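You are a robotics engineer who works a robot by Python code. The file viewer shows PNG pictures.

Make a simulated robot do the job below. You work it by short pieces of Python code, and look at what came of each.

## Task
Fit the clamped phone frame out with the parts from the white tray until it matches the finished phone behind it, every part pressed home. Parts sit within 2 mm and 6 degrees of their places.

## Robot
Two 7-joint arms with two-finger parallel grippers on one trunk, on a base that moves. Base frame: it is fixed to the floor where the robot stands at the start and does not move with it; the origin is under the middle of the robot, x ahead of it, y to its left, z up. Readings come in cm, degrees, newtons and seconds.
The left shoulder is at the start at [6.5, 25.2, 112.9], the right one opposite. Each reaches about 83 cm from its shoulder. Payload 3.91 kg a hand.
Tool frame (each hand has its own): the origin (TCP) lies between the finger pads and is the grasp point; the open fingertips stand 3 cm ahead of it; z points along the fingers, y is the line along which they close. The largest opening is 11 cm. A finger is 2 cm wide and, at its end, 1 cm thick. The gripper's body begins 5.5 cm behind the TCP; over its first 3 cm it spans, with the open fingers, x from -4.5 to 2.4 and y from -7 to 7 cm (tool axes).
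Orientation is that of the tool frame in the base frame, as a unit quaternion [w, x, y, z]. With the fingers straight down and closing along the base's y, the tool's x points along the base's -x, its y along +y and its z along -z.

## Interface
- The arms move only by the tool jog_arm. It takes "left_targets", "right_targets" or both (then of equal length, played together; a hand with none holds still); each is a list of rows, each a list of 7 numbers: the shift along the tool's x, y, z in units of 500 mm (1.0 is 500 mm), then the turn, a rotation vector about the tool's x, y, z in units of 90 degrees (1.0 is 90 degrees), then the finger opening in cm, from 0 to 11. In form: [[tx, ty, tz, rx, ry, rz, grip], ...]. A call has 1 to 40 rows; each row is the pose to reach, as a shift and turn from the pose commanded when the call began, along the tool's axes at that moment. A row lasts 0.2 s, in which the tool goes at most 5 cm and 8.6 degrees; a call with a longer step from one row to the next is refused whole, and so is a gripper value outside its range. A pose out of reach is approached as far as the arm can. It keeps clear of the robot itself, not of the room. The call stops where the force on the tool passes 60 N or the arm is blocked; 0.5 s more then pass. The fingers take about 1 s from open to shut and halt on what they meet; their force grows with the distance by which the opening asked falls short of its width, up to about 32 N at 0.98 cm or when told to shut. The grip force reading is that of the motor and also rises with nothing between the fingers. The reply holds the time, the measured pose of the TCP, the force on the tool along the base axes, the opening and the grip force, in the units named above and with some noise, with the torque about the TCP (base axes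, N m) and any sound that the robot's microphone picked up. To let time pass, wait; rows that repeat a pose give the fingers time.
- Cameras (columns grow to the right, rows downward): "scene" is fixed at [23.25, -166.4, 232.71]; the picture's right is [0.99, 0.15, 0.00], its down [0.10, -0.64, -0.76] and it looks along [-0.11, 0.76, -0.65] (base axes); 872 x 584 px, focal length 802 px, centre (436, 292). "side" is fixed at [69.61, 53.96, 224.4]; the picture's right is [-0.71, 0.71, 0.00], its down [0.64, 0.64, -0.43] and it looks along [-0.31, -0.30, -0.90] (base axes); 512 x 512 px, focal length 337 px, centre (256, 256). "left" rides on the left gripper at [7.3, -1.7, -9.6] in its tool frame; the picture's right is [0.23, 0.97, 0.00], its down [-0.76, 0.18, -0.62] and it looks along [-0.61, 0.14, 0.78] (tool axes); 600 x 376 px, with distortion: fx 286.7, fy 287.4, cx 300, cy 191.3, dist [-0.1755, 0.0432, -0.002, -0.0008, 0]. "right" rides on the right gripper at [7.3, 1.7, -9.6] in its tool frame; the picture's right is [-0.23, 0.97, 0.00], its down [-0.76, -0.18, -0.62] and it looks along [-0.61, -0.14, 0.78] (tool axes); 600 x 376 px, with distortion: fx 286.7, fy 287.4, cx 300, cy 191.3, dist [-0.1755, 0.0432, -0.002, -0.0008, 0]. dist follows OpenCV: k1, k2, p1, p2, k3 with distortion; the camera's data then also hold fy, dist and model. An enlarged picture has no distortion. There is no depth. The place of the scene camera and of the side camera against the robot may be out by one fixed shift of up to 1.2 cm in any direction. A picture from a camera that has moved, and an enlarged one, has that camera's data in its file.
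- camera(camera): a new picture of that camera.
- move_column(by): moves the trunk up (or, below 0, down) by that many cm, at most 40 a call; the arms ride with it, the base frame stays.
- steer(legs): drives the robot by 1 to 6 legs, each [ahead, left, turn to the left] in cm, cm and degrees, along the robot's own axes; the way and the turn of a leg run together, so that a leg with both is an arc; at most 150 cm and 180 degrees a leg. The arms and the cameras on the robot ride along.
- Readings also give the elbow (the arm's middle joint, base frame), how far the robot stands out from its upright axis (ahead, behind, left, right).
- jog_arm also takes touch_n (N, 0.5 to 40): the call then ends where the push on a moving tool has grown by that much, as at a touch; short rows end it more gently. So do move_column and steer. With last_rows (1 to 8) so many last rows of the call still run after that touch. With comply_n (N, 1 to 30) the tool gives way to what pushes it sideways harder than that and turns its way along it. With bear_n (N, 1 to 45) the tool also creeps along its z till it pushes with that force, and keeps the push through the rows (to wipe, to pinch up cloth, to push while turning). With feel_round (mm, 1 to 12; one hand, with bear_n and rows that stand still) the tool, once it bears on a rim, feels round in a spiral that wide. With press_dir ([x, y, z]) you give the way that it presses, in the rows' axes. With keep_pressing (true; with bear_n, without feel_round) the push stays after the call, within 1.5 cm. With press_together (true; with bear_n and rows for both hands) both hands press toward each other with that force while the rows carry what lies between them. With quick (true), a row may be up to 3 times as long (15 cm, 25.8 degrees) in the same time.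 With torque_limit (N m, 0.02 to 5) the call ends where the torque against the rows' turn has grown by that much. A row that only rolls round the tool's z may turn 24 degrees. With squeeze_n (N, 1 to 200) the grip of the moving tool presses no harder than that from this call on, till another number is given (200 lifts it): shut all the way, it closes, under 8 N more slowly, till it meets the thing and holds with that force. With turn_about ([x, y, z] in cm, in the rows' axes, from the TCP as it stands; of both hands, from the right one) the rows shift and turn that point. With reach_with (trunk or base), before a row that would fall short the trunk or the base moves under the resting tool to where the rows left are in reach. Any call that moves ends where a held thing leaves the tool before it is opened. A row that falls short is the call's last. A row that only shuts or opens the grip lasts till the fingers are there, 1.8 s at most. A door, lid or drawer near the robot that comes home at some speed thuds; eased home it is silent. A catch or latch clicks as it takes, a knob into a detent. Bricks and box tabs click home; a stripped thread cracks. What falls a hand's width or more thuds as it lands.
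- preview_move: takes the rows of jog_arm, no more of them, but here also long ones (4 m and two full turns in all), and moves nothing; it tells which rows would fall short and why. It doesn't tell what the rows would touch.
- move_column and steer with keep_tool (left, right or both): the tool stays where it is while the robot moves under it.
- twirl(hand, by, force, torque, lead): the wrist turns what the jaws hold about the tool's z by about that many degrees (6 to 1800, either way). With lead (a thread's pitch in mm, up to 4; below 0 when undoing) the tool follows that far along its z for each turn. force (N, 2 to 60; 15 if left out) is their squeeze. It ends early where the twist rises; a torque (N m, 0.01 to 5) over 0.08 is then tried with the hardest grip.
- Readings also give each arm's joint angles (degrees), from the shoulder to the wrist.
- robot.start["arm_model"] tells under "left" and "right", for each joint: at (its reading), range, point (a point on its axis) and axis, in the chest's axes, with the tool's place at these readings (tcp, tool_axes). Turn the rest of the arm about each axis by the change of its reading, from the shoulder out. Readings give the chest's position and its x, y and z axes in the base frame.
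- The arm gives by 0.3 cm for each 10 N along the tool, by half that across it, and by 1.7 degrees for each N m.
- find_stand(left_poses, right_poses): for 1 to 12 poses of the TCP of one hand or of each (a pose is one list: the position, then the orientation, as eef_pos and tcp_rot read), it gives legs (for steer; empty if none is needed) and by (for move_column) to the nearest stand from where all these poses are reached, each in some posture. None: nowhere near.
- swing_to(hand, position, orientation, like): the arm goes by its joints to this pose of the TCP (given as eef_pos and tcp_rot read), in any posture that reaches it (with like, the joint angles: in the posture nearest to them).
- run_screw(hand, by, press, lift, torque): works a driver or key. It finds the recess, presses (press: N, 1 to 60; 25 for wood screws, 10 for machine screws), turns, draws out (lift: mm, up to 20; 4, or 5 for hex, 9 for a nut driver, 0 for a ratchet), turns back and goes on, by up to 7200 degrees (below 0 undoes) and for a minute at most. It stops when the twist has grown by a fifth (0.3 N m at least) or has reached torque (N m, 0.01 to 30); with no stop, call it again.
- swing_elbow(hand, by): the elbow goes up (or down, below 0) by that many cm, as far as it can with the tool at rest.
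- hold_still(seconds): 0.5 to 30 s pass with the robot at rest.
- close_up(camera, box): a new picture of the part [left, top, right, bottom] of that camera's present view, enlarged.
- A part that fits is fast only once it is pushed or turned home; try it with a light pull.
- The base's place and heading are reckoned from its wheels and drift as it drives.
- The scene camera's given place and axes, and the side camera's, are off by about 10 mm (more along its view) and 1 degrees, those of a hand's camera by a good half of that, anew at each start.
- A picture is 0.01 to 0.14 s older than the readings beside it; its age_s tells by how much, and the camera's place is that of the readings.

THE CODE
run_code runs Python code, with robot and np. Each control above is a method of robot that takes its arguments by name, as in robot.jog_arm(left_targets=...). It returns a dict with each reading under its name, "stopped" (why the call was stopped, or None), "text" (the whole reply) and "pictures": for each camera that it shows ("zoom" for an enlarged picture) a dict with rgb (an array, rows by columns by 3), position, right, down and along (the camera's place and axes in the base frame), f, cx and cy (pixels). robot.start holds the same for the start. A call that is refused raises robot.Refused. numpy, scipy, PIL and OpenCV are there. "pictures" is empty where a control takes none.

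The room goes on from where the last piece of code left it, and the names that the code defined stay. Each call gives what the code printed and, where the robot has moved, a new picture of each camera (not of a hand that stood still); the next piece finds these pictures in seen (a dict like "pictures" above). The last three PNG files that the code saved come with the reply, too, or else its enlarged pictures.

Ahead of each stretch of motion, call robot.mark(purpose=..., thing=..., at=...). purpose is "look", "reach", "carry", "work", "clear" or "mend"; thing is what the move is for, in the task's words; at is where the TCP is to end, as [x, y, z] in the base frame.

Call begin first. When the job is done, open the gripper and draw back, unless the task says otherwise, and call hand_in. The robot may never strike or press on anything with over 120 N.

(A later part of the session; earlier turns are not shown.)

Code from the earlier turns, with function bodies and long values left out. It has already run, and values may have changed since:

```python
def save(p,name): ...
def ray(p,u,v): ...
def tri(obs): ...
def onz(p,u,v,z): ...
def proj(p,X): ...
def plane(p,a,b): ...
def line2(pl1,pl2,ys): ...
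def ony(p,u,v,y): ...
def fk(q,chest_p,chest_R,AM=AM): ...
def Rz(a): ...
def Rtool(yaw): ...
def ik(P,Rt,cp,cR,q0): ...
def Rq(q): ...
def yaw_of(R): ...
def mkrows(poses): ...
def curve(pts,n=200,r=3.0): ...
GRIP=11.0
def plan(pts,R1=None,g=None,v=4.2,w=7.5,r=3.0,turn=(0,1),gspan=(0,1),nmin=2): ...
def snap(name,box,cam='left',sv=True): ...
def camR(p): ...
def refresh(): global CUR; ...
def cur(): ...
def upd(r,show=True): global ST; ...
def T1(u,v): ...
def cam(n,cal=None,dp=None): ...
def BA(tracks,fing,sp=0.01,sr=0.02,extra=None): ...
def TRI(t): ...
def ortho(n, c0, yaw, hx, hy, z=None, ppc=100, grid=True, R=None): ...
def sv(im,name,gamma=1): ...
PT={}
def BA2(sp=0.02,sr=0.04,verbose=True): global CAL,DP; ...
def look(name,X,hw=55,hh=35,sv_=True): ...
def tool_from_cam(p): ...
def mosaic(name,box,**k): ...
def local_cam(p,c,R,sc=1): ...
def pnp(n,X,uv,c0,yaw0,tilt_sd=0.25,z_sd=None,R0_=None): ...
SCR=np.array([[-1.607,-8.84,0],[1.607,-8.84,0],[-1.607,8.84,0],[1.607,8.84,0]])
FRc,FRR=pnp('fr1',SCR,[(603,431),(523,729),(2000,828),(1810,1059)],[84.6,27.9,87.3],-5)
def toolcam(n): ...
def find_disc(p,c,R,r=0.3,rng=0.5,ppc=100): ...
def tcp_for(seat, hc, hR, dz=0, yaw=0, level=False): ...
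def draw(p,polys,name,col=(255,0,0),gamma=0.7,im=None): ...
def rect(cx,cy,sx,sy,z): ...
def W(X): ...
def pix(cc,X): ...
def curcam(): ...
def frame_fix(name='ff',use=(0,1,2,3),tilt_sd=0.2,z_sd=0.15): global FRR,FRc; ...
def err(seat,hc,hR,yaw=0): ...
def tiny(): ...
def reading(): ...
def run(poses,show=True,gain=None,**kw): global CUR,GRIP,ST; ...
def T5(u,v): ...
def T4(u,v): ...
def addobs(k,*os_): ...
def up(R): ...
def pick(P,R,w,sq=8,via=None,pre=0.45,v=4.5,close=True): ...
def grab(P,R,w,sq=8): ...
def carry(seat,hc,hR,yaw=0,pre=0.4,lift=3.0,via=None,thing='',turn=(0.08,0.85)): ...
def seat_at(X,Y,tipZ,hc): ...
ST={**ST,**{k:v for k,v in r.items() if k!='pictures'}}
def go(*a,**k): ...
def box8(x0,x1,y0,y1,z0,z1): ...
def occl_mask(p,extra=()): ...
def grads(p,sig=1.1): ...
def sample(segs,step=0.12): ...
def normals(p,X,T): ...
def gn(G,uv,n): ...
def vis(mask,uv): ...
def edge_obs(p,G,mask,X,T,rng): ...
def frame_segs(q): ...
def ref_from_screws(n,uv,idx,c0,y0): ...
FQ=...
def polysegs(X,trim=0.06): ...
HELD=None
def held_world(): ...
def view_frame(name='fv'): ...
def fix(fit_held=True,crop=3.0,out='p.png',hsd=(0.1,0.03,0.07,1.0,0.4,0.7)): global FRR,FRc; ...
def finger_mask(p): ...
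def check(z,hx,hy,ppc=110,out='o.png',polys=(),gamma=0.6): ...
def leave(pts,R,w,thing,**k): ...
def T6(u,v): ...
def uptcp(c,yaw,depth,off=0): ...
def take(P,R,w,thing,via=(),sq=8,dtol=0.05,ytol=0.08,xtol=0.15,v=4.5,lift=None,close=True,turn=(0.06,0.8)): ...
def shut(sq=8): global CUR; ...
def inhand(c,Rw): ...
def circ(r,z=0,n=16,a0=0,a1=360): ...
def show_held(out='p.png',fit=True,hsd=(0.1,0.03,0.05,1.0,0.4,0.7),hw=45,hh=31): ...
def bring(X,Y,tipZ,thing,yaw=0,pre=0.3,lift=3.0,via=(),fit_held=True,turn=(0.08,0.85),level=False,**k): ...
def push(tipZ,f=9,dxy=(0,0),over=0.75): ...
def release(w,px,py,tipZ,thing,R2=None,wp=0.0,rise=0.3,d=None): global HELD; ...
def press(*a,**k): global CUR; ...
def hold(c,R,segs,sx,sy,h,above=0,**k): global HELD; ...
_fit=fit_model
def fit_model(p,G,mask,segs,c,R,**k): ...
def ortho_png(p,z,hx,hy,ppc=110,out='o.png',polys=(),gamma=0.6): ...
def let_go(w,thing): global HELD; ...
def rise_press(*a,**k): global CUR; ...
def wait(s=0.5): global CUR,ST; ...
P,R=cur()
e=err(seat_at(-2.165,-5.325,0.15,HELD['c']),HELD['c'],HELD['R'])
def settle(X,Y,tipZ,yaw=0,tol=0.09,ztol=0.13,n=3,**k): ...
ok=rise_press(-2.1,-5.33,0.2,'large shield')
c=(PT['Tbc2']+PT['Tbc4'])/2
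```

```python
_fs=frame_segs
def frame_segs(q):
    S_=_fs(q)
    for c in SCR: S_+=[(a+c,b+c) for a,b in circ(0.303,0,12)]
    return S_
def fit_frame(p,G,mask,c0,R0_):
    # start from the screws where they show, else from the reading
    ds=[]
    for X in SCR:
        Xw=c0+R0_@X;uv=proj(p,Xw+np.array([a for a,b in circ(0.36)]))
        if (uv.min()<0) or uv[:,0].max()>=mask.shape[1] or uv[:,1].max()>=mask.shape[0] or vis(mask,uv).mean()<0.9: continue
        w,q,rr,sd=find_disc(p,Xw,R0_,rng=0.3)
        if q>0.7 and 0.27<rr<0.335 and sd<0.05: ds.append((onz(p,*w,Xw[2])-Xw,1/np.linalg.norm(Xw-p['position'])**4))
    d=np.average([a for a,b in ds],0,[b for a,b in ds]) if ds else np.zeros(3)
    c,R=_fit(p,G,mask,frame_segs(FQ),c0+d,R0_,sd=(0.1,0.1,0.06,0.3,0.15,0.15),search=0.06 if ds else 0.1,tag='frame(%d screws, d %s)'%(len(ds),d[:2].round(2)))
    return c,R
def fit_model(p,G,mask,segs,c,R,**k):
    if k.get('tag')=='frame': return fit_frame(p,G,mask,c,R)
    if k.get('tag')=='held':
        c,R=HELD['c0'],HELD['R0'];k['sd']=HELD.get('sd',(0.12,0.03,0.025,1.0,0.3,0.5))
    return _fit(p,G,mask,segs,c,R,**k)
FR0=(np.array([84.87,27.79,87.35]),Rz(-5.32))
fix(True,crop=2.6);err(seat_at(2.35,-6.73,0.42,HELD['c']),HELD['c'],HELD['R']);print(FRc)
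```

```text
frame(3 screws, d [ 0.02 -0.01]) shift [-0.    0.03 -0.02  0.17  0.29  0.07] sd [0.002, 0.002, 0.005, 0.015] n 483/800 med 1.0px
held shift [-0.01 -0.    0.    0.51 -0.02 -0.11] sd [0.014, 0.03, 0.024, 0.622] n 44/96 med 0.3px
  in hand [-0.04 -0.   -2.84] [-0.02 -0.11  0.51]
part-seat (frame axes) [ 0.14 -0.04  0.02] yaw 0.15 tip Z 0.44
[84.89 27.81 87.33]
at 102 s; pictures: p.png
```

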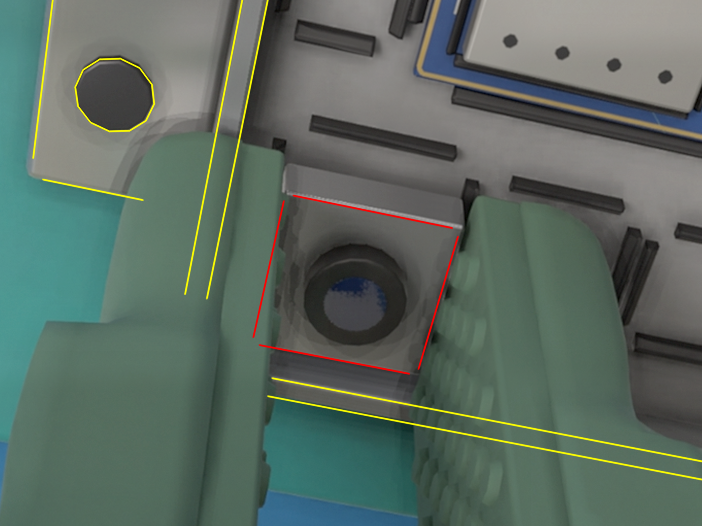

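```python
ok=settle(2.35,-6.73,0.42,crop=2.2);assert ok
let_go(1.85,'large camera')
check(0.3,(0.8,4),(-8.3,-5),ppc=120,polys=[rect(2.35,-6.73,1.36,1.36,0)]);
```

```text
part-seat (frame axes) [ 0.14 -0.04  0.02] yaw 0.15 tip Z 0.44
t 102.8 at [86.72 20.97 90.81] err [0.05 0.08 0.11] rot [ 0.01 -0.01 -0.01] F [-0.4, 0.1, -0.2] w 1.33 gf 9.2 ['stops so far: 1']
frame(4 screws, d [0.05 0.05]) shift [ 0.    0.   -0.01  0.03  0.05  0.07] sd [0.002, 0.002, 0.005, 0.012] n 664/800 med 0.8px
part-seat (frame axes) [0.03 0.06 0.06] yaw 0.28 tip Z 0.48
t 103.4 at [86.71 20.96 90.81] err [-0.01 -0.01 -0.01] rot [-0.01 -0.   -0.01] F [-0.3, 0.0, 0.8] w 1.86 gf 0.1 ['stops so far: 1']
frame(3 screws, d [0.07 0.04]) shift [-0.    0.   -0.01  0.05  0.11  0.05] sd [0.002, 0.002, 0.005, 0.012] n 671/800 med 0.8px
at 103 s; pictures: scene, left, side, o.png
```

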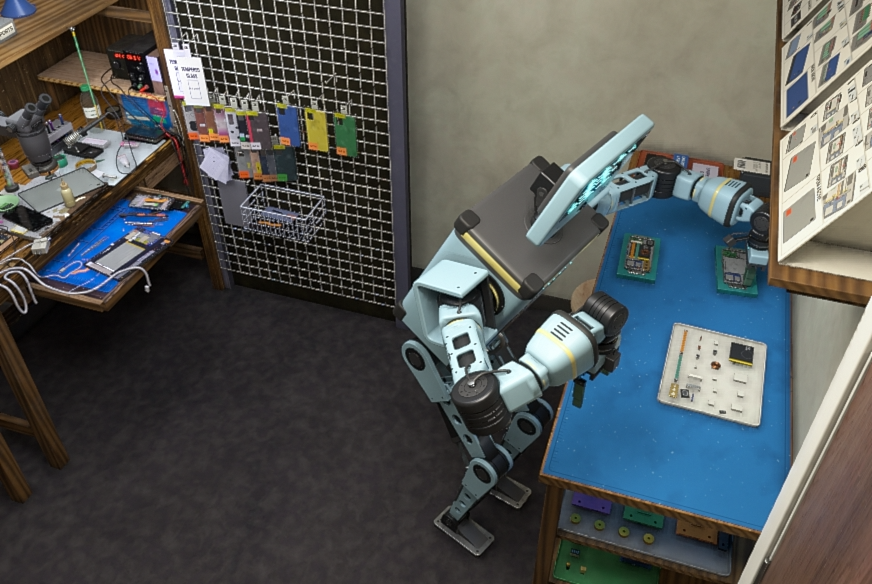

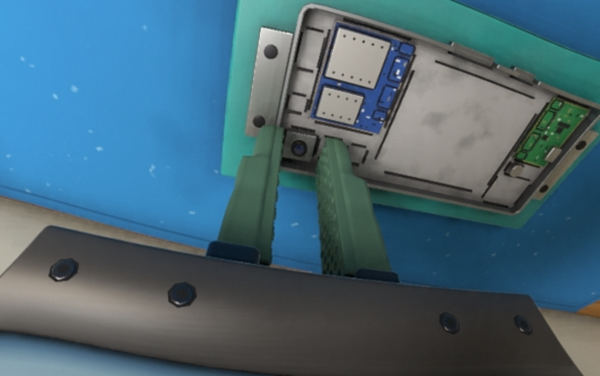

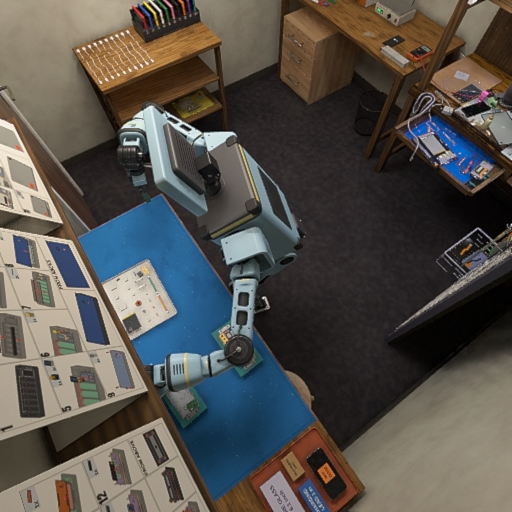

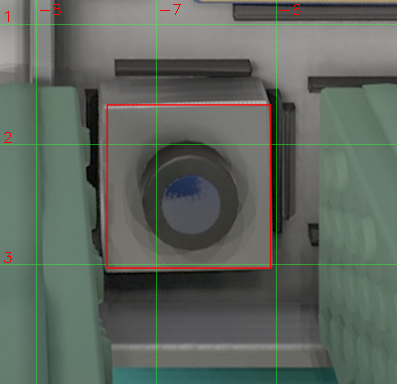

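```python
p7=cam('tr7',dp=DP['tr6']);c=onz(p7,24,138,86.92);k1,k2=onz(p7,72,104,86.66),onz(p7,46,169,86.66);c[2]=86.66;print(c,k1,k2,np.linalg.norm(k1-k2));ssz=np.linalg.norm(k1-k2)
assert 0.8<ssz<1.0
ok=rise_press(2.35,-6.73,0.55,'large camera');assert ok
take(*uptcp(c,-12.7,0.2),1.7,'small camera',lift=3.2,via=[c+[2,6,6.5]],dtol=0.08,ytol=0.1)
hold(*inhand(c,None),polysegs(rect(0,0,ssz,ssz,0)),0.9,0.9,0.5,0.3);print(HELD['c'])
assert 0.7<ST['left_width']<1.0
bring(2.35,-3.82,0.16,'small camera',pre=0.3,crop=2.2)
```

```text
[ 69.98 -10.21  86.66] [69.7  -9.68 86.66] [70.52 -9.86 86.66] 0.8425648491354628
t 106.1 at [86.65 20.83 91.02] err [-0.01 -0.09  1.09] rot [ 0.03 -0.1  -0.02] F [0.3, 0.8, 3.9] w 0.0 gf 22.1 ['heard: snap', 'stops so far: 1', 'stopped in row 10 (left hand): the force on the tool changed']
  tip at [ 2.35 -6.81  0.7 ] SNAP
t 109.4 at [ 70.02 -10.33  89.65] err [ 0.03 -0.12  0.09] rot [-0.13 -0.11  0.19] F [1.0, -0.6, -0.3] w 1.68 gf 0.1 ['stops so far: 1']
t 109.9 at [ 69.97 -10.23  89.37] err [-0.02  0.01 -0.13] rot [ 0.12 -0.03 -0.02] F [1.1, -0.2, -0.2] w 1.68 gf 0.1 ['stops so far: 1']
t 110.4 at [ 69.85 -10.14  89.5 ] err [-0.13  0.07  0.06] rot [-0.06 -0.02 -0.02] F [-1.1, -0.2, 0.5] w 1.68 gf 0.0 ['stops so far: 1']
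  grasp offset [-0.14  0.03  0.04]
t 111.4 at [ 69.84 -10.16  89.52] err [-0.   -0.01  0.02] rot [-0.   -0.   -0.01] F [-0.4, 0.1, -0.5] w 0.81 gf 21.8 ['stops so far: 1']
[ 0.14  0.   -2.85]
t 114.5 at [87.01 24.04 90.74] err [ 0.22  0.22 -0.05] rot [-0.05  0.09 -0.38] F [0.8, 0.0, 0.3] w 0.8 gf 21.6 ['stops so far: 1']
frame(4 screws, d [-0.01  0.02]) shift [-0.   -0.    0.01  0.03  0.01  0.  ] sd [0.001, 0.003, 0.004, 0.014] n 646/800 med 1.0px
held shift [ 0.1  -0.    0.01  0.    0.   -0.3 ] sd [0.016, 0.03, 0.025, 0.88] n 20/56 med 0.9px
  in hand [ 0.23 -0.   -2.84] [ 0.  -0.3  0. ]
part-seat (frame axes) [0.37 0.27 0.22] yaw -0.37 tip Z 0.39
at 114 s; pictures: scene, left, side, p.png
```

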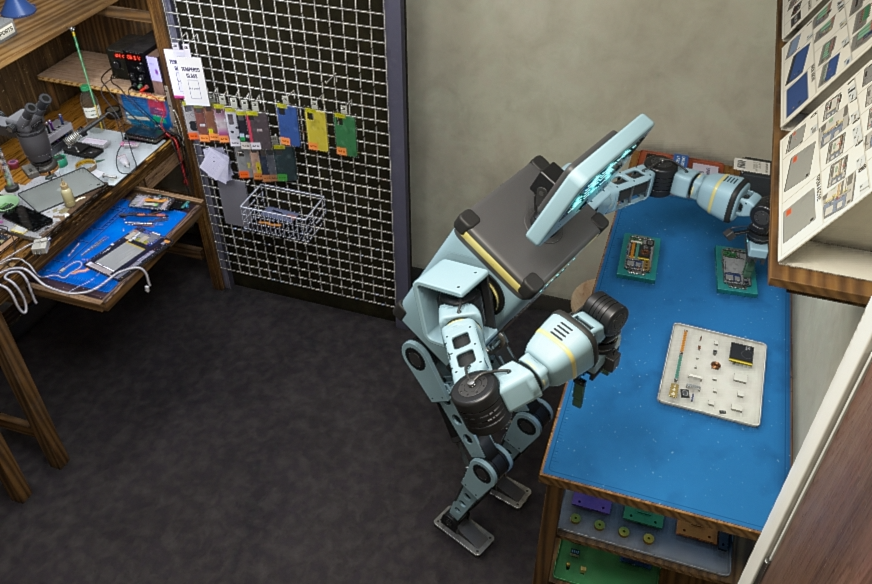

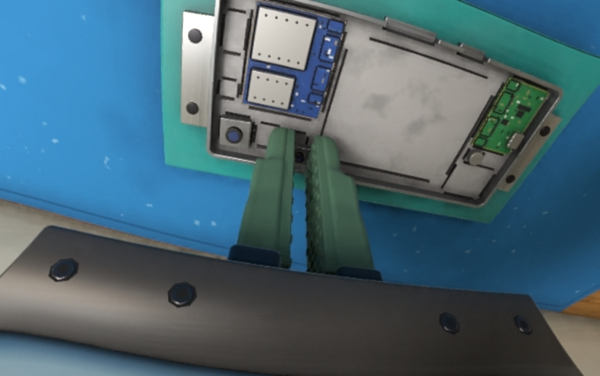

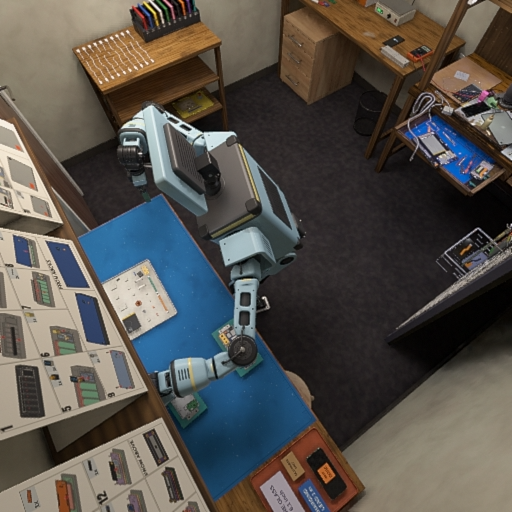

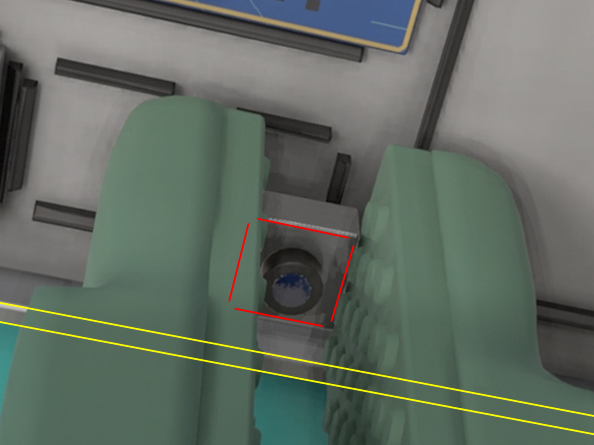

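```python
HELD['c'][0]=0.215
ok=settle(2.35,-3.82,0.16,crop=2.2);assert ok
let_go(1.3,'small camera')
check(0.3,(0.8,4),(-7.8,-2.5),ppc=120,polys=[rect(2.35,-3.82,.87,.87,0),rect(2.35,-6.73,1.36,1.36,0)]);
```

```text
part-seat (frame axes) [0.35 0.27 0.22] yaw -0.37 tip Z 0.39
t 115.2 at [86.61 23.66 90.5 ] err [-0.03 -0.15 -0.02] rot [ 0.06 -0.12 -0.03] F [0.8, 1.1, 1.8] w 0.8 gf 21.6 ['heard: snap', 'stops so far: 1']
frame(4 screws, d [-0.03  0.02]) shift [0. 0. 0. 0. 0. 0.] sd [0.001, 0.002, 0.003, 0.007] n 670/800 med 0.8px
part-seat (frame axes) [ 0.01 -0.14 -0.01] yaw -0.36 tip Z 0.15
t 115.6 at [86.68 23.73 90.38] err [ 0.08 -0.02 -0.11] rot [-0.    0.05  0.04] F [-0.5, 1.5, -0.8] w 0.8 gf 21.7 ['stops so far: 1']
frame(4 screws, d [0.01 0.  ]) shift [ 0.01 -0.01 -0.05  0.12  0.07 -0.19] sd [0.002, 0.003, 0.004, 0.018] n 449/800 med 0.9px
part-seat (frame axes) [ 0.02 -0.05 -0.08] yaw -0.44 tip Z 0.08
t 116.2 at [86.69 23.71 90.38] err [ 0.   -0.02  0.  ] rot [-0.01 -0.   -0.01] F [0.4, -0.5, -0.6] w 1.3 gf 0.0 ['stops so far: 1']
frame(4 screws, d [0.01 0.02]) shift [ 0.02 -0.   -0.05  0.03  0.01  0.03] sd [0.001, 0.003, 0.004, 0.014] n 613/800 med 0.8px
at 116 s; pictures: scene, left, side, o.png
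```

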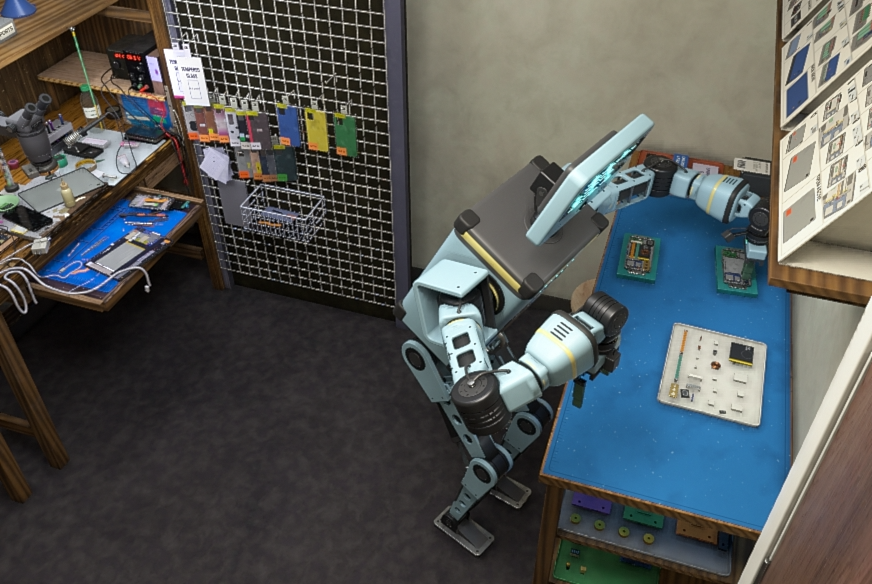

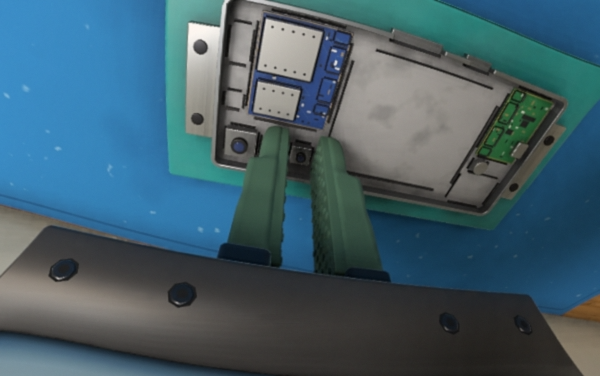

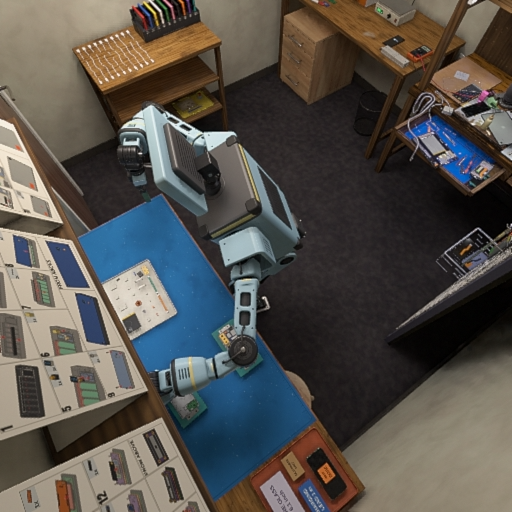

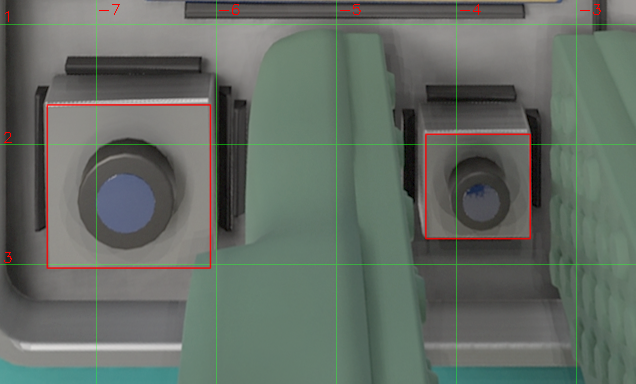

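```python
_run=run;SNAP=False
def run(*a,**k):
    global SNAP
    r=_run(*a,**k);SNAP='snap' in r['text'];return r
_err=err
def settle(X,Y,tipZ,yaw=0,tol=0.09,ztol=0.13,n=3,**k):
    seat=seat_at(X,Y,tipZ,HELD['c']);dc=np.zeros(3);bs=[];last=None
    for i in range(n+1):
        e=err(seat,HELD['c'],HELD['R'],yaw);P,R=cur()
        dy=np.degrees(np.arctan2(*(FRR.T@up(R)@HELD['R'])[[1,0],0]))-yaw;dy=(dy+180)%360-180
        if SNAP: return 'snap'
        if np.abs(e[:2]).max()<tol and e[2]<ztol and abs(dy)<HELD.get('ytol',1.5): return True
        if i==n: return False
        stuck=last is not None and np.linalg.norm(e-last)<0.03;last=e
        if not stuck: bs.append(e-dc)
        wts=np.array([0.5]+[1]*(len(bs)-1));d=-np.average(bs,0,wts)-dc
        if i==0: d[:2]*=0.85
        if stuck: d=-0.3*e*[1,1,0]
        if i and abs(d[2])<0.08: d[2]=0
        dc=dc+d;d=FRR@d
        R1=Rz(-dy*.8)@R if abs(dy)>0.5*HELD.get('ytol',1.5) else R
        d=d+(up(R)-up(R1))@HELD['c']
        run(([(P+d*[1,1,0.5],R1,GRIP)] if abs(d[2])>0.2 else [])+[(P+d,R1,GRIP)]);fix(False,**k)
c=(PT['Tmc1']+PT['Tmc3']+PT['Tmc2']+PT['Tmc4'])/4;print(c)
take(*uptcp(c,-102.7,0.18),1.9,'middle camera',lift=3.2,via=[c+[2,6,6.5]],dtol=0.08,ytol=0.12,xtol=0.25,turn=(0.08,0.85))
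hold(*inhand(c,None),polysegs(rect(0,0,1.07,1.07,0)),1.1,1.1,0.5,0.3);print(HELD['c'])
assert 0.9<ST['left_width']<1.15
bring(2.35,-5.18,0.42,'middle camera',yaw=-90,pre=0.35,crop=2.4)
```

```text
[74.63 -7.95 86.65]
t 120.7 at [74.65 -8.01 89.79] err [ 0.02 -0.06  0.22] rot [-0.06  0.19  0.25] F [0.1, 0.1, 0.3] w 1.89 gf 0.0 ['stops so far: 1']
t 121.3 at [74.72 -8.02 89.49] err [ 0.09 -0.06 -0.04] rot [-0.03 -0.04  0.04] F [0.1, -0.6, -0.1] w 1.89 gf 0.1 ['stops so far: 1']
  grasp offset [0.05 0.11 0.02]
t 122.2 at [74.71 -8.03 89.48] err [-0.01 -0.   -0.01] rot [ 0. -0. -0.] F [1.0, -0.5, 0.4] w 1.03 gf 14.0 ['stops so far: 1']
[-0.06  0.   -2.84]
t 125.0 at [86.83 22.39 91.08] err [0.08 0.02 0.01] rot [ 0.05  0.07 -0.17] F [0.0, -0.2, 0.0] w 1.02 gf 14.0 ['stops so far: 1']
frame(1 screws, d [ 0.03 -0.12]) shift [ 0.03  0.06  0.08 -0.06  0.03  0.02] sd [0.005, 0.016, 0.015, 0.05] n 237/800 med 0.5px
held shift [ 0.06 -0.    0.01 -0.19  0.01 -0.46] sd [0.015, 0.03, 0.025, 0.806] n 32/76 med 1.2px
  in hand [-0.   -0.   -2.82] [ 0.01 -0.46 -0.19]
part-seat (frame axes) [0.04 0.05 0.23] yaw -0.28 tip Z 0.65
at 125 s; pictures: scene, left, side, p.png
```

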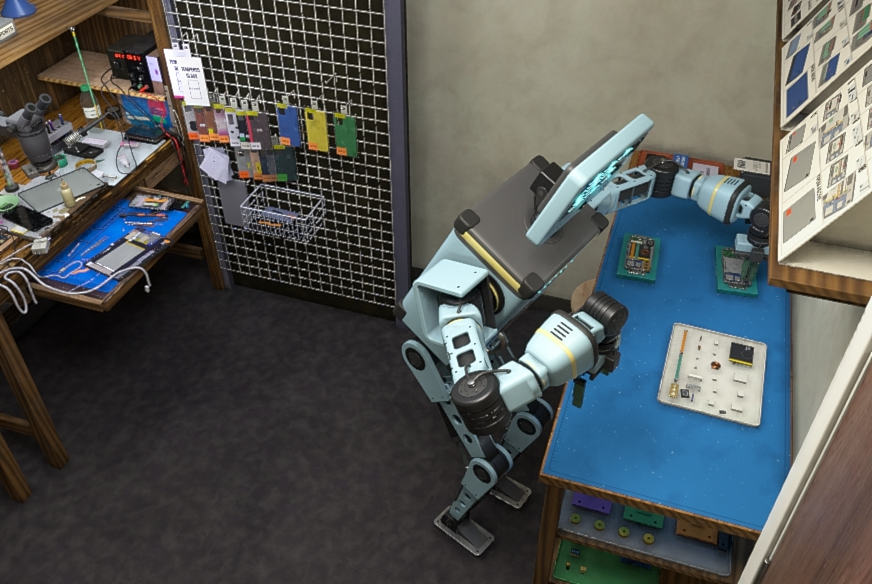

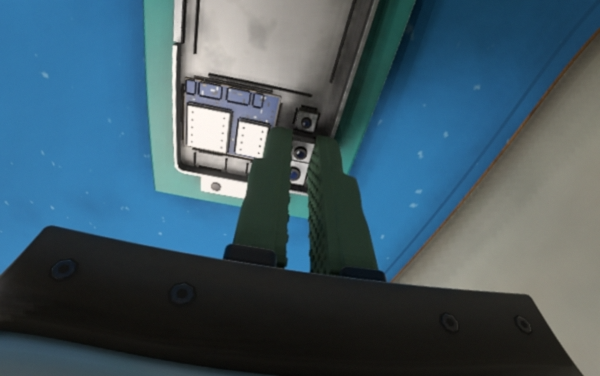

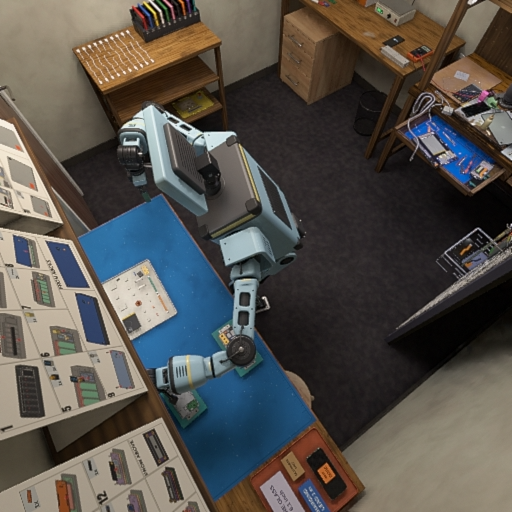

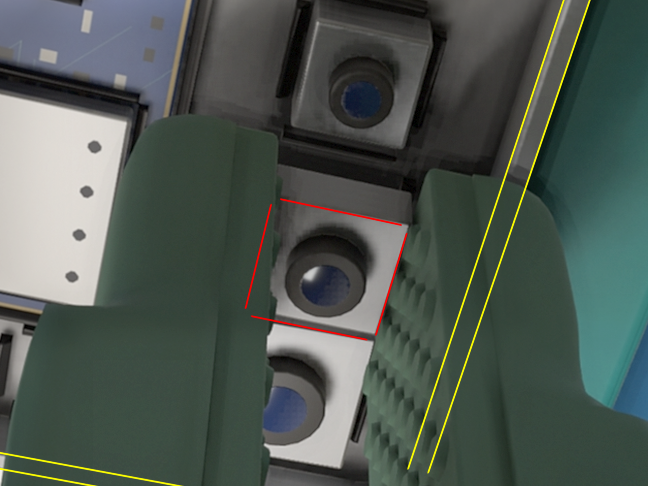

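```python
ok=settle(2.35,-5.18,0.42,yaw=-90,crop=2.2);assert ok
let_go(1.55,'middle camera')
check(0.3,(0.8,4),(-7.8,-2.5),ppc=120,polys=[rect(2.35,-3.82,.87,.87,0),rect(2.35,-6.73,1.36,1.36,0),rect(2.35,-5.18,1.07,1.07,0)]);
```

```text
part-seat (frame axes) [0.04 0.05 0.23] yaw -0.28 tip Z 0.65
t 125.8 at [86.71 22.43 90.74] err [-0.08  0.08 -0.11] rot [ 0.12 -0.1   0.09] F [0.2, 0.6, -0.4] w 1.02 gf 14.3 ['stops so far: 1']
frame(1 screws, d [0.05 0.06]) shift [-0.02 -0.03 -0.01  0.12  0.13 -0.02] sd [0.004, 0.015, 0.012, 0.044] n 242/800 med 0.8px
part-seat (frame axes) [-0.05 -0.01 -0.  ] yaw -0.36 tip Z 0.42
t 126.4 at [86.71 22.43 90.74] err [-0.   -0.01 -0.  ] rot [-0.  0. -0.] F [-0.3, -0.1, 0.1] w 1.55 gf 0.0 ['stops so far: 1']
frame(1 screws, d [0.05 0.06]) shift [-0.02 -0.03 -0.02  0.11  0.1  -0.04] sd [0.004, 0.015, 0.013, 0.046] n 240/800 med 0.9px
at 126 s; pictures: scene, left, side, o.png
```

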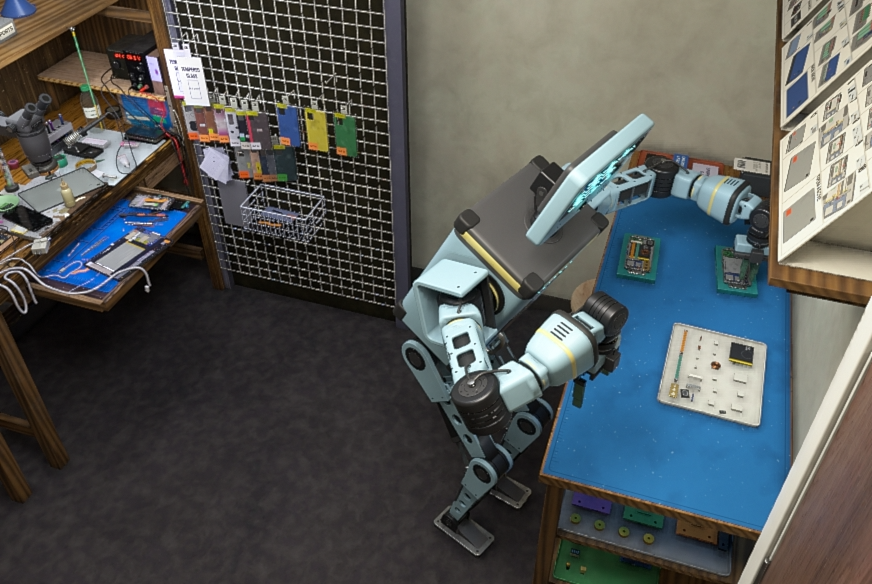

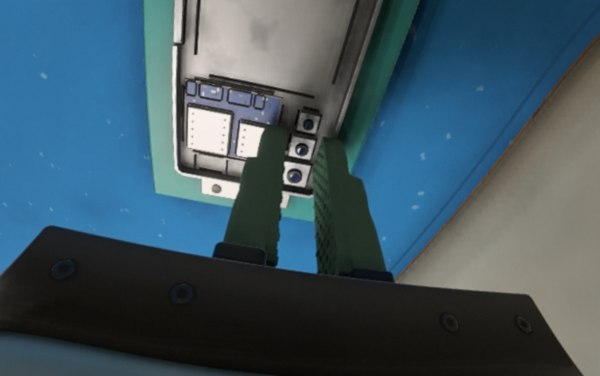

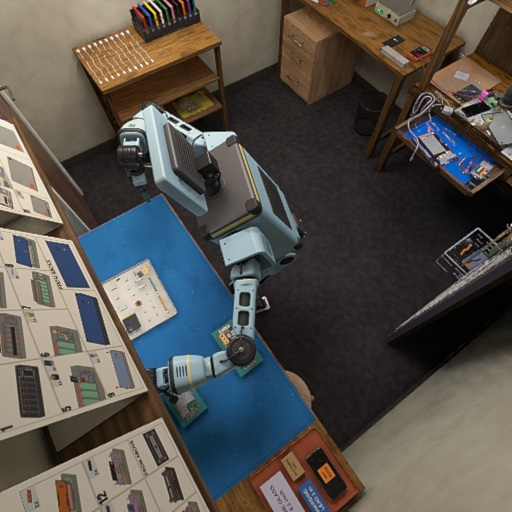

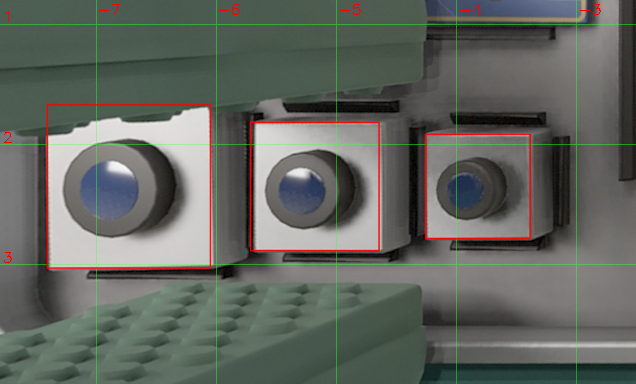

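```python
c=np.mean([PT['Tor%d'%i] for i in range(4)],0);print(c,onz(p7,321,197,86.66))
p4=cam('tr4',dp=DP['tr4']);EA=rect(0,0,1.48,0.68,0);eac,eaR=pnp(p4,EA,[(432,468),(452,638),(537,636),(524,465)],[74.2,-28.4,85.91],-27,z_sd=0.03)
print('rim',[onz(p4,u,v,86.1) for u,v in[(290,300),(270,600),(250,900)]])
ok=rise_press(2.35,-5.19,0.56,'middle camera');assert ok
take(*uptcp(c,-102.7,0.19),1.5,'orange sensor',lift=3.2,via=[c+[2,6,6.5]],dtol=0.08,ytol=0.1,xtol=0.25)
hold(*inhand(c,None),polysegs(rect(0,0,0.68,0.68,0)),0.7,0.7,0.5,0);print(HELD['c'])
assert 0.55<ST['left_width']<0.75
bring(0.39,-7.29,0.42,'orange sensor',yaw=-90,pre=0.3,crop=2.4)
```

```text
[70.8  -6.67 86.66] [70.84 -6.69 86.66]
pnp [74.125, -28.097, 85.92, 1.254, -0.085, 0.143] res px [ 6.8 -2.6  5.5  1.8 -5.6  2.2 -6.7 -1.3]
rim [array([ 72.12, -29.52,  86.1 ]), array([ 74.47, -30.04,  86.1 ]), array([ 77.37, -30.69,  86.1 ])]
t 129.5 at [86.78 22.35 90.94] err [ 0.01 -0.09  0.99] rot [ 0.07 -0.13 -0.07] F [-0.3, 0.1, 3.1] w 0.01 gf 23.5 ['heard: snap', 'stops so far: 1', 'stopped in row 11 (left hand): the force on the tool changed']
  tip at [ 2.38 -5.27  0.61] SNAP
t 132.1 at [70.85 -6.73 89.78] err [ 0.05 -0.07  0.22] rot [-0.08 -0.02  0.19] F [-0.1, 0.0, 0.6] w 1.5 gf 0.0 ['stops so far: 1']
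t 132.6 at [70.82 -6.67 89.48] err [ 0.01  0.01 -0.05] rot [ 0.05 -0.02 -0.01] F [-0.1, 0.4, -0.3] w 1.5 gf 0.2 ['stops so far: 1']
  grasp offset [-0.    0.02  0.01]
t 133.8 at [70.82 -6.67 89.48] err [ 0. -0.  0.] rot [-0.01 -0.   -0.  ] F [-0.6, 0.5, -0.3] w 0.62 gf 19.9 ['stops so far: 1']
[-0.    0.   -2.82]
t 136.5 at [84.7  20.47 91.01] err [ 0.08 -0.06 -0.03] rot [-0.26  0.13 -0.06] F [0.2, -0.2, 0.8] w 0.62 gf 19.1 ['stops so far: 1']
frame(0 screws, d [0. 0.]) shift [ 0.06 -0.04 -0.01  0.15  0.15 -0.05] sd [0.006, 0.013, 0.012, 0.05] n 207/800 med 0.5px
held shift [ 0.09 -0.    0.01 -0.19  0.01 -0.31] sd [0.016, 0.03, 0.025, 0.95] n 13/44 med 1.2px
  in hand [ 0.08 -0.   -2.81] [ 0.01 -0.31 -0.19]
part-seat (frame axes) [ 0.04 -0.08  0.27] yaw -0.29 tip Z 0.69
at 137 s; pictures: scene, left, side, p.png
```

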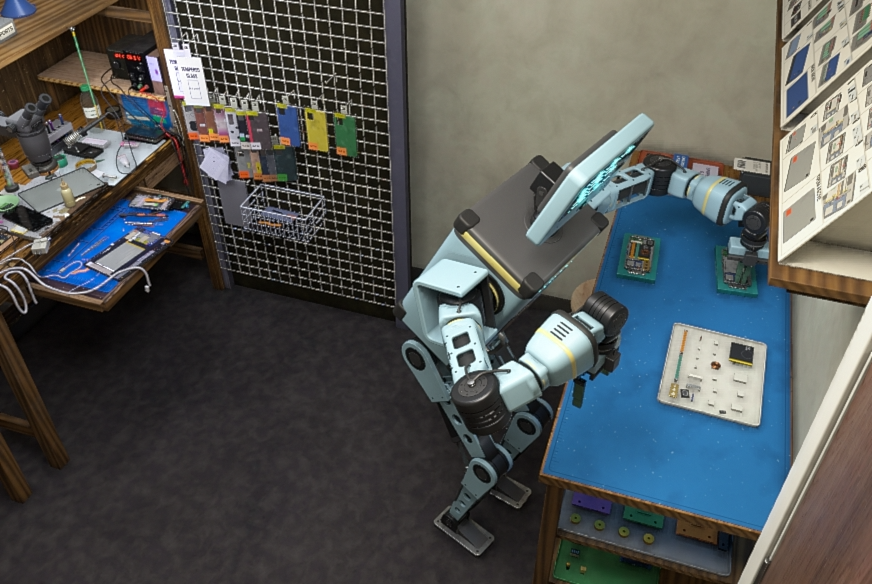

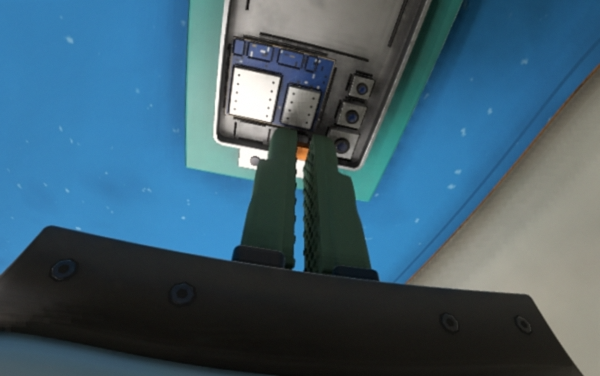

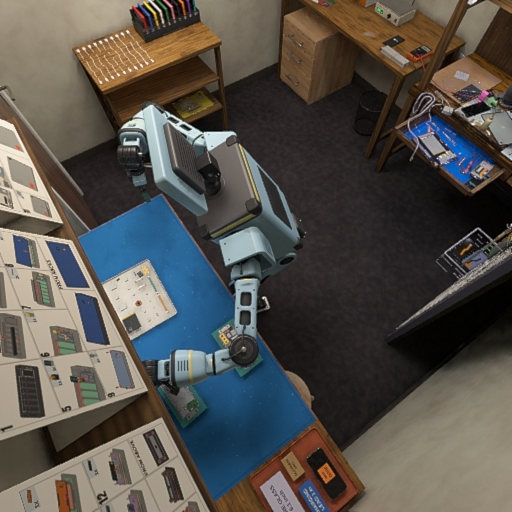

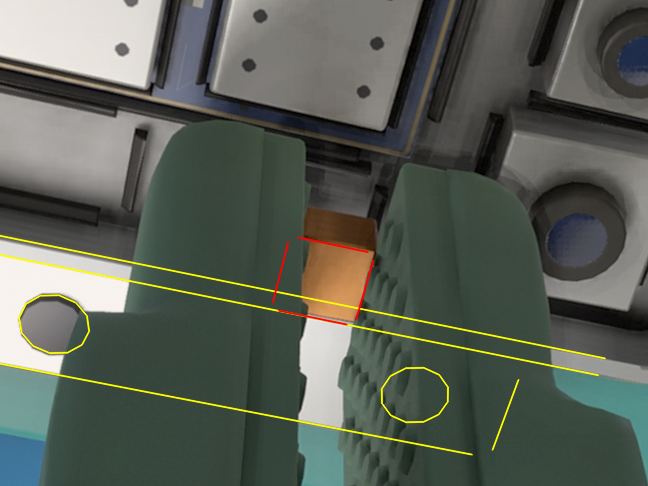

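```python
HELD['c'][0]=0.065
ok=settle(0.39,-7.29,0.41,yaw=-90,tol=0.08,crop=2.2);assert ok
let_go(1.15,'orange sensor')
check(0.3,(-1.2,2),(-8.5,-5.5),ppc=120,polys=[rect(0.39,-7.29,.68,.68,0)]);
```

```text
part-seat (frame axes) [ 0.04 -0.06  0.28] yaw -0.29 tip Z 0.69
t 137.2 at [84.62 20.59 90.69] err [-0.05  0.07 -0.04] rot [ 0.02 -0.07 -0.04] F [0.8, 0.0, 2.5] w 0.62 gf 19.9 ['stops so far: 1']
frame(0 screws, d [0. 0.]) shift [ 0.04  0.03 -0.06  0.12  0.17 -0.03] sd [0.006, 0.013, 0.012, 0.055] n 209/800 med 0.5px
part-seat (frame axes) [-0.02 -0.01  0.01] yaw -0.30 tip Z 0.42
t 137.8 at [84.6  20.58 90.69] err [-0.02 -0.01  0.  ] rot [-0.02 -0.03  0.  ] F [0.3, -0.9, 3.0] w 1.09 gf 0.0 ['stops so far: 1']
frame(0 screws, d [0. 0.]) shift [ 0.03  0.06 -0.   -0.01  0.08 -0.04] sd [0.007, 0.011, 0.014, 0.064] n 187/800 med 0.2px
at 138 s; pictures: scene, left, side, o.png
```

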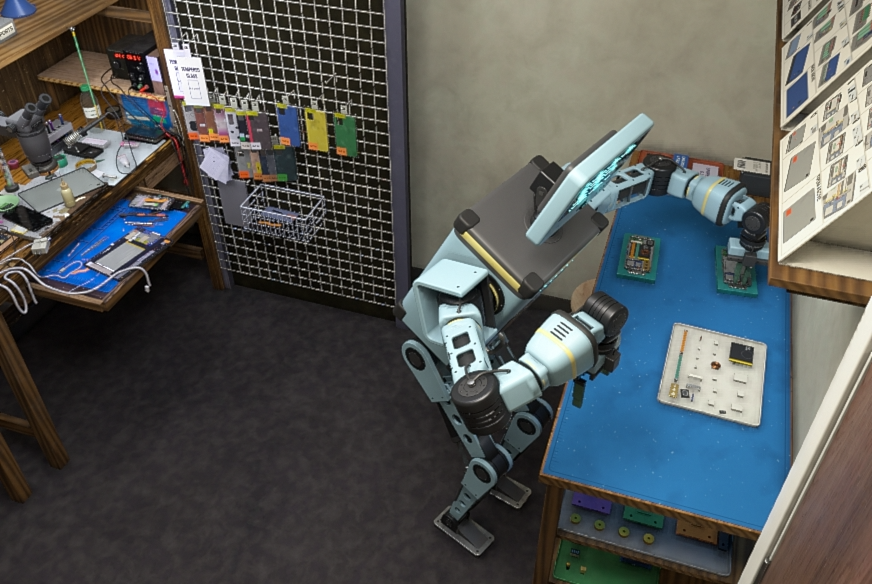

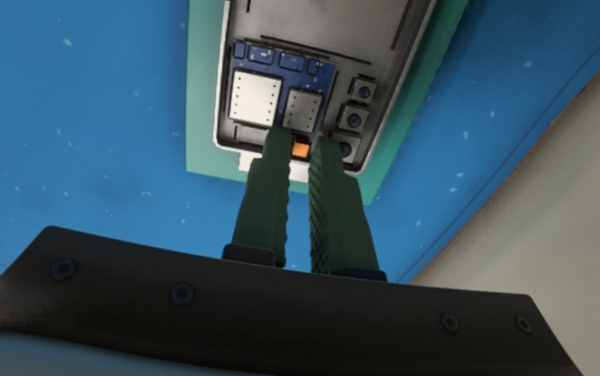

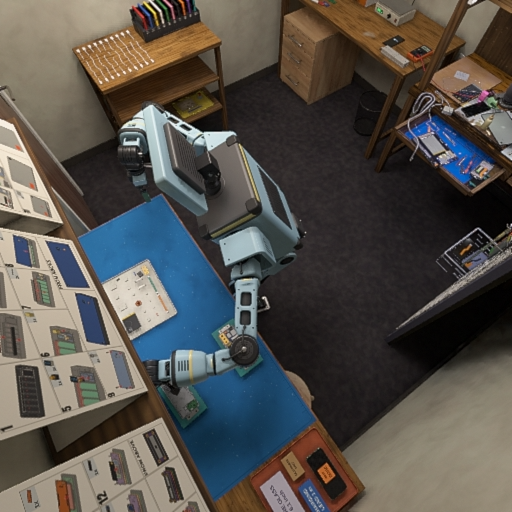

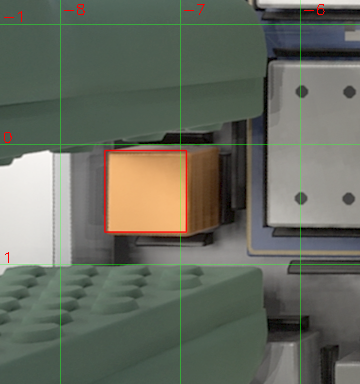

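```python
EA=rect(0,0,1.52,0.79,0);eac,eaR=pnp(p4,EA,[(432,468),(452,638),(537,636),(524,465)],[74.2,-28.4,85.91],1,z_sd=0.03)
ok=rise_press(0.3,-6.62,0.3,'orange sensor',clear=0.75);assert ok
Pg,Rg=uptcp(eac,-92.5,0.19,0.08)
take(Pg+[0,0,0.75],Rg,2.2,'earpiece',lift=3.2,via=[eac+[1.5,6,6.5]],dtol=9,ytol=9,xtol=9,close=False)
p=cam(look('h',eac,60,45,False));P,R=cur()
fp=[np.array([[x,s*y,3] for x,y in[(-1,1.1),(1,1.1),(1,2.1),(-1,2.1)]])@Rg.T+Pg for s in(1,-1)]
draw(p,[eac+EA@eaR.T]+fp,'p.png');print(P-Pg)
```

```text
pnp [74.145, -28.104, 85.858, 1.292, -0.019, 0.284] res px [ 0.3 -4.1  0.   4.   0.5  4.2 -0.8 -3.2]
t 140.3 at [84.62 21.13 90.68] err [ 0.04 -0.1   0.98] rot [-0.14 -0.05  0.02] F [1.1, 1.4, 3.5] w 0.0 gf 24.6 ['heard: snap', 'stops so far: 1', 'stopped in row 10 (left hand): the force on the tool changed']
  tip at [ 0.35 -6.72  0.34] SNAP
t 143.8 at [ 73.96 -28.21  89.58] err [-0.19 -0.03  0.06] rot [ 0.11  0.17 -0.1 ] F [0.0, -0.8, -0.3] w 2.19 gf 0.1 ['stops so far: 1']
  grasp offset [ 0.04 -0.18  0.16]
[-0.19 -0.03  0.91]
at 144 s; pictures: scene, left, side, p.png
```

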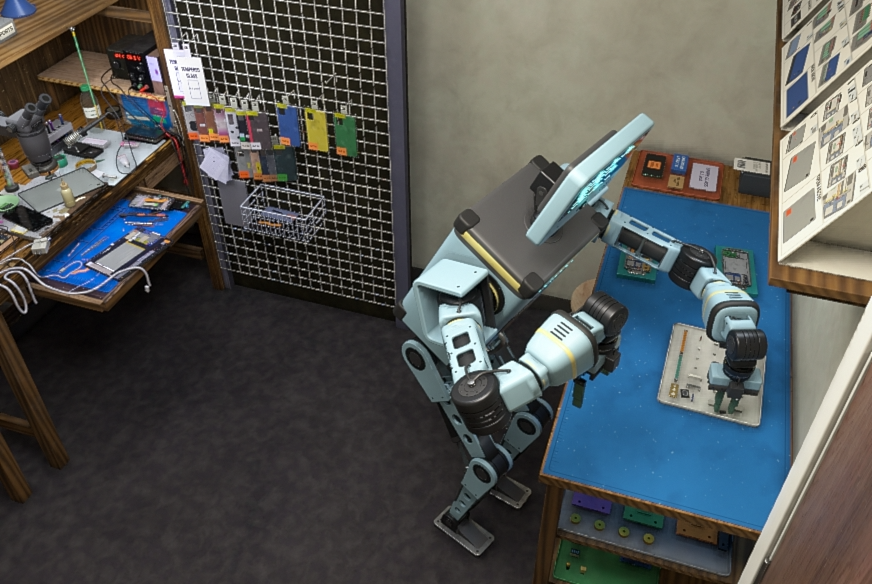

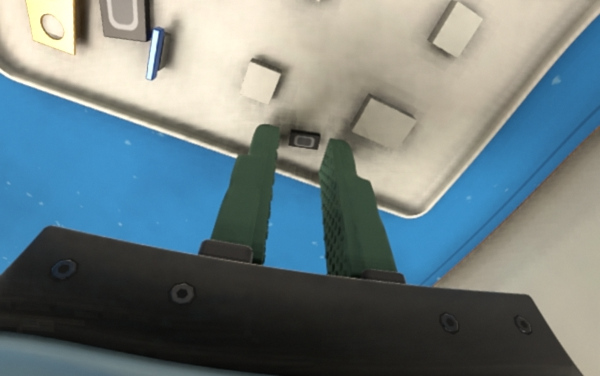

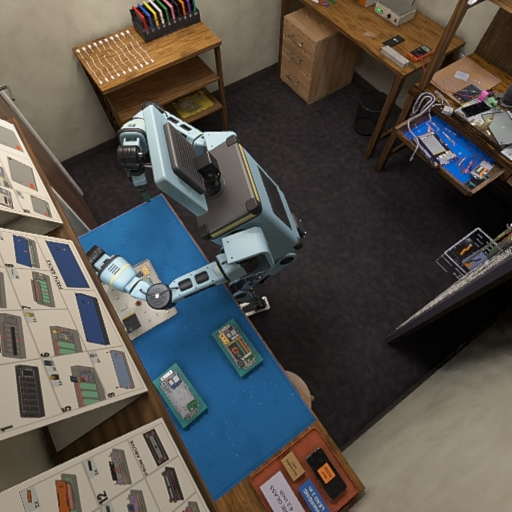

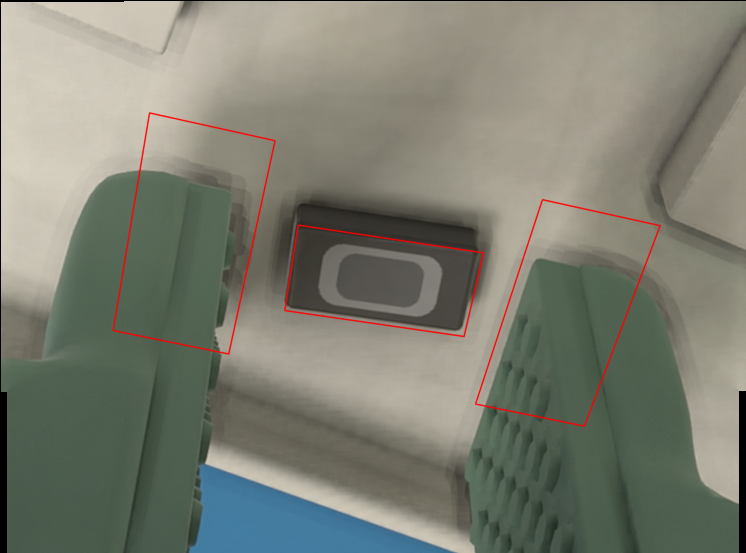

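```python
Q=np.array([tri([(p4,*a),(p,*b)])[0] for a,b in zip([(432,468),(452,638),(537,636),(524,465)],[(286,306),(462,330),(478,251),(297,226)])]);print(Q,Q.mean(0))
eac=Q.mean(0);eac[2]=np.clip(eac[2],85.86,85.93)
Pg,Rg=uptcp(eac,-92.5,0.19,0.08);P,R=cur()
run([(np.r_[Pg[:2],P[2]-0.25],Rg,2.2),(np.r_[Pg[:2],P[2]-0.6],Rg,2.2),(Pg,Rg,2.2)])
e=up(Rg).T@(cur()[0]-Pg);print(e)
if abs(e[2])>0.08: run([(cur()[0]-0.8*(cur()[0]-Pg),Rg,2.2)])
shut(8)
hold(*inhand(eac,None),polysegs(rect(0,0,0.76,1.46,0)),0.8,1.5,0.45,0);print(HELD['c'])
assert 1.3<ST['left_width']<1.55
bring(-2.01,-7.28,0.46,'earpiece',yaw=-90,pre=0.25,crop=2.4)
```

```text
[[ 73.42 -28.52  85.79]
 [ 74.91 -28.49  85.74]
 [ 74.86 -27.69  85.85]
 [ 73.38 -27.71  85.93]] [ 74.14 -28.11  85.83]
t 144.7 at [ 74.36 -28.29  88.58] err [ 0.22 -0.11 -0.09] rot [-0.01  0.17 -0.08] F [0.2, 0.4, 0.5] w 2.19 gf 0.1 ['stops so far: 1']
[ 0.1   0.23 -0.09]
t 145.4 at [ 74.06 -27.96  88.54] err [-0.12  0.25 -0.11] rot [ 0.05 -0.3   0.35] F [-0.6, -0.6, -0.3] w 2.19 gf 0.0 ['stops so far: 1']
t 146.2 at [ 74.07 -27.97  88.54] err [ 0.   -0.01  0.  ] rot [-0.01  0.09 -0.  ] F [-0.2, -1.0, -0.1] w 1.52 gf 7.6 ['stops so far: 1']
[ 0.14  0.   -2.68]
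t 149.7 at [82.35 21.13 91.13] err [0.12 0.2  0.09] rot [-0.01  0.08 -0.25] F [0.4, 0.0, 0.7] w 1.52 gf 8.1 ['stops so far: 1']
frame(1 screws, d [ 0.1  -0.03]) shift [ 0.    0.03  0.03 -0.05 -0.06 -0.03] sd [0.006, 0.011, 0.012, 0.052] n 258/800 med 0.5px
held shift [ 0.05  0.   -0.    0.54 -0.03  0.07] sd [0.016, 0.03, 0.025, 0.601] n 29/76 med 0.3px
  in hand [ 0.2   0.   -2.68] [-0.03  0.07  0.54]
part-seat (frame axes) [0.01 0.2  0.28] yaw 0.33 tip Z 0.74
at 150 s; pictures: scene, left, side, p.png
```

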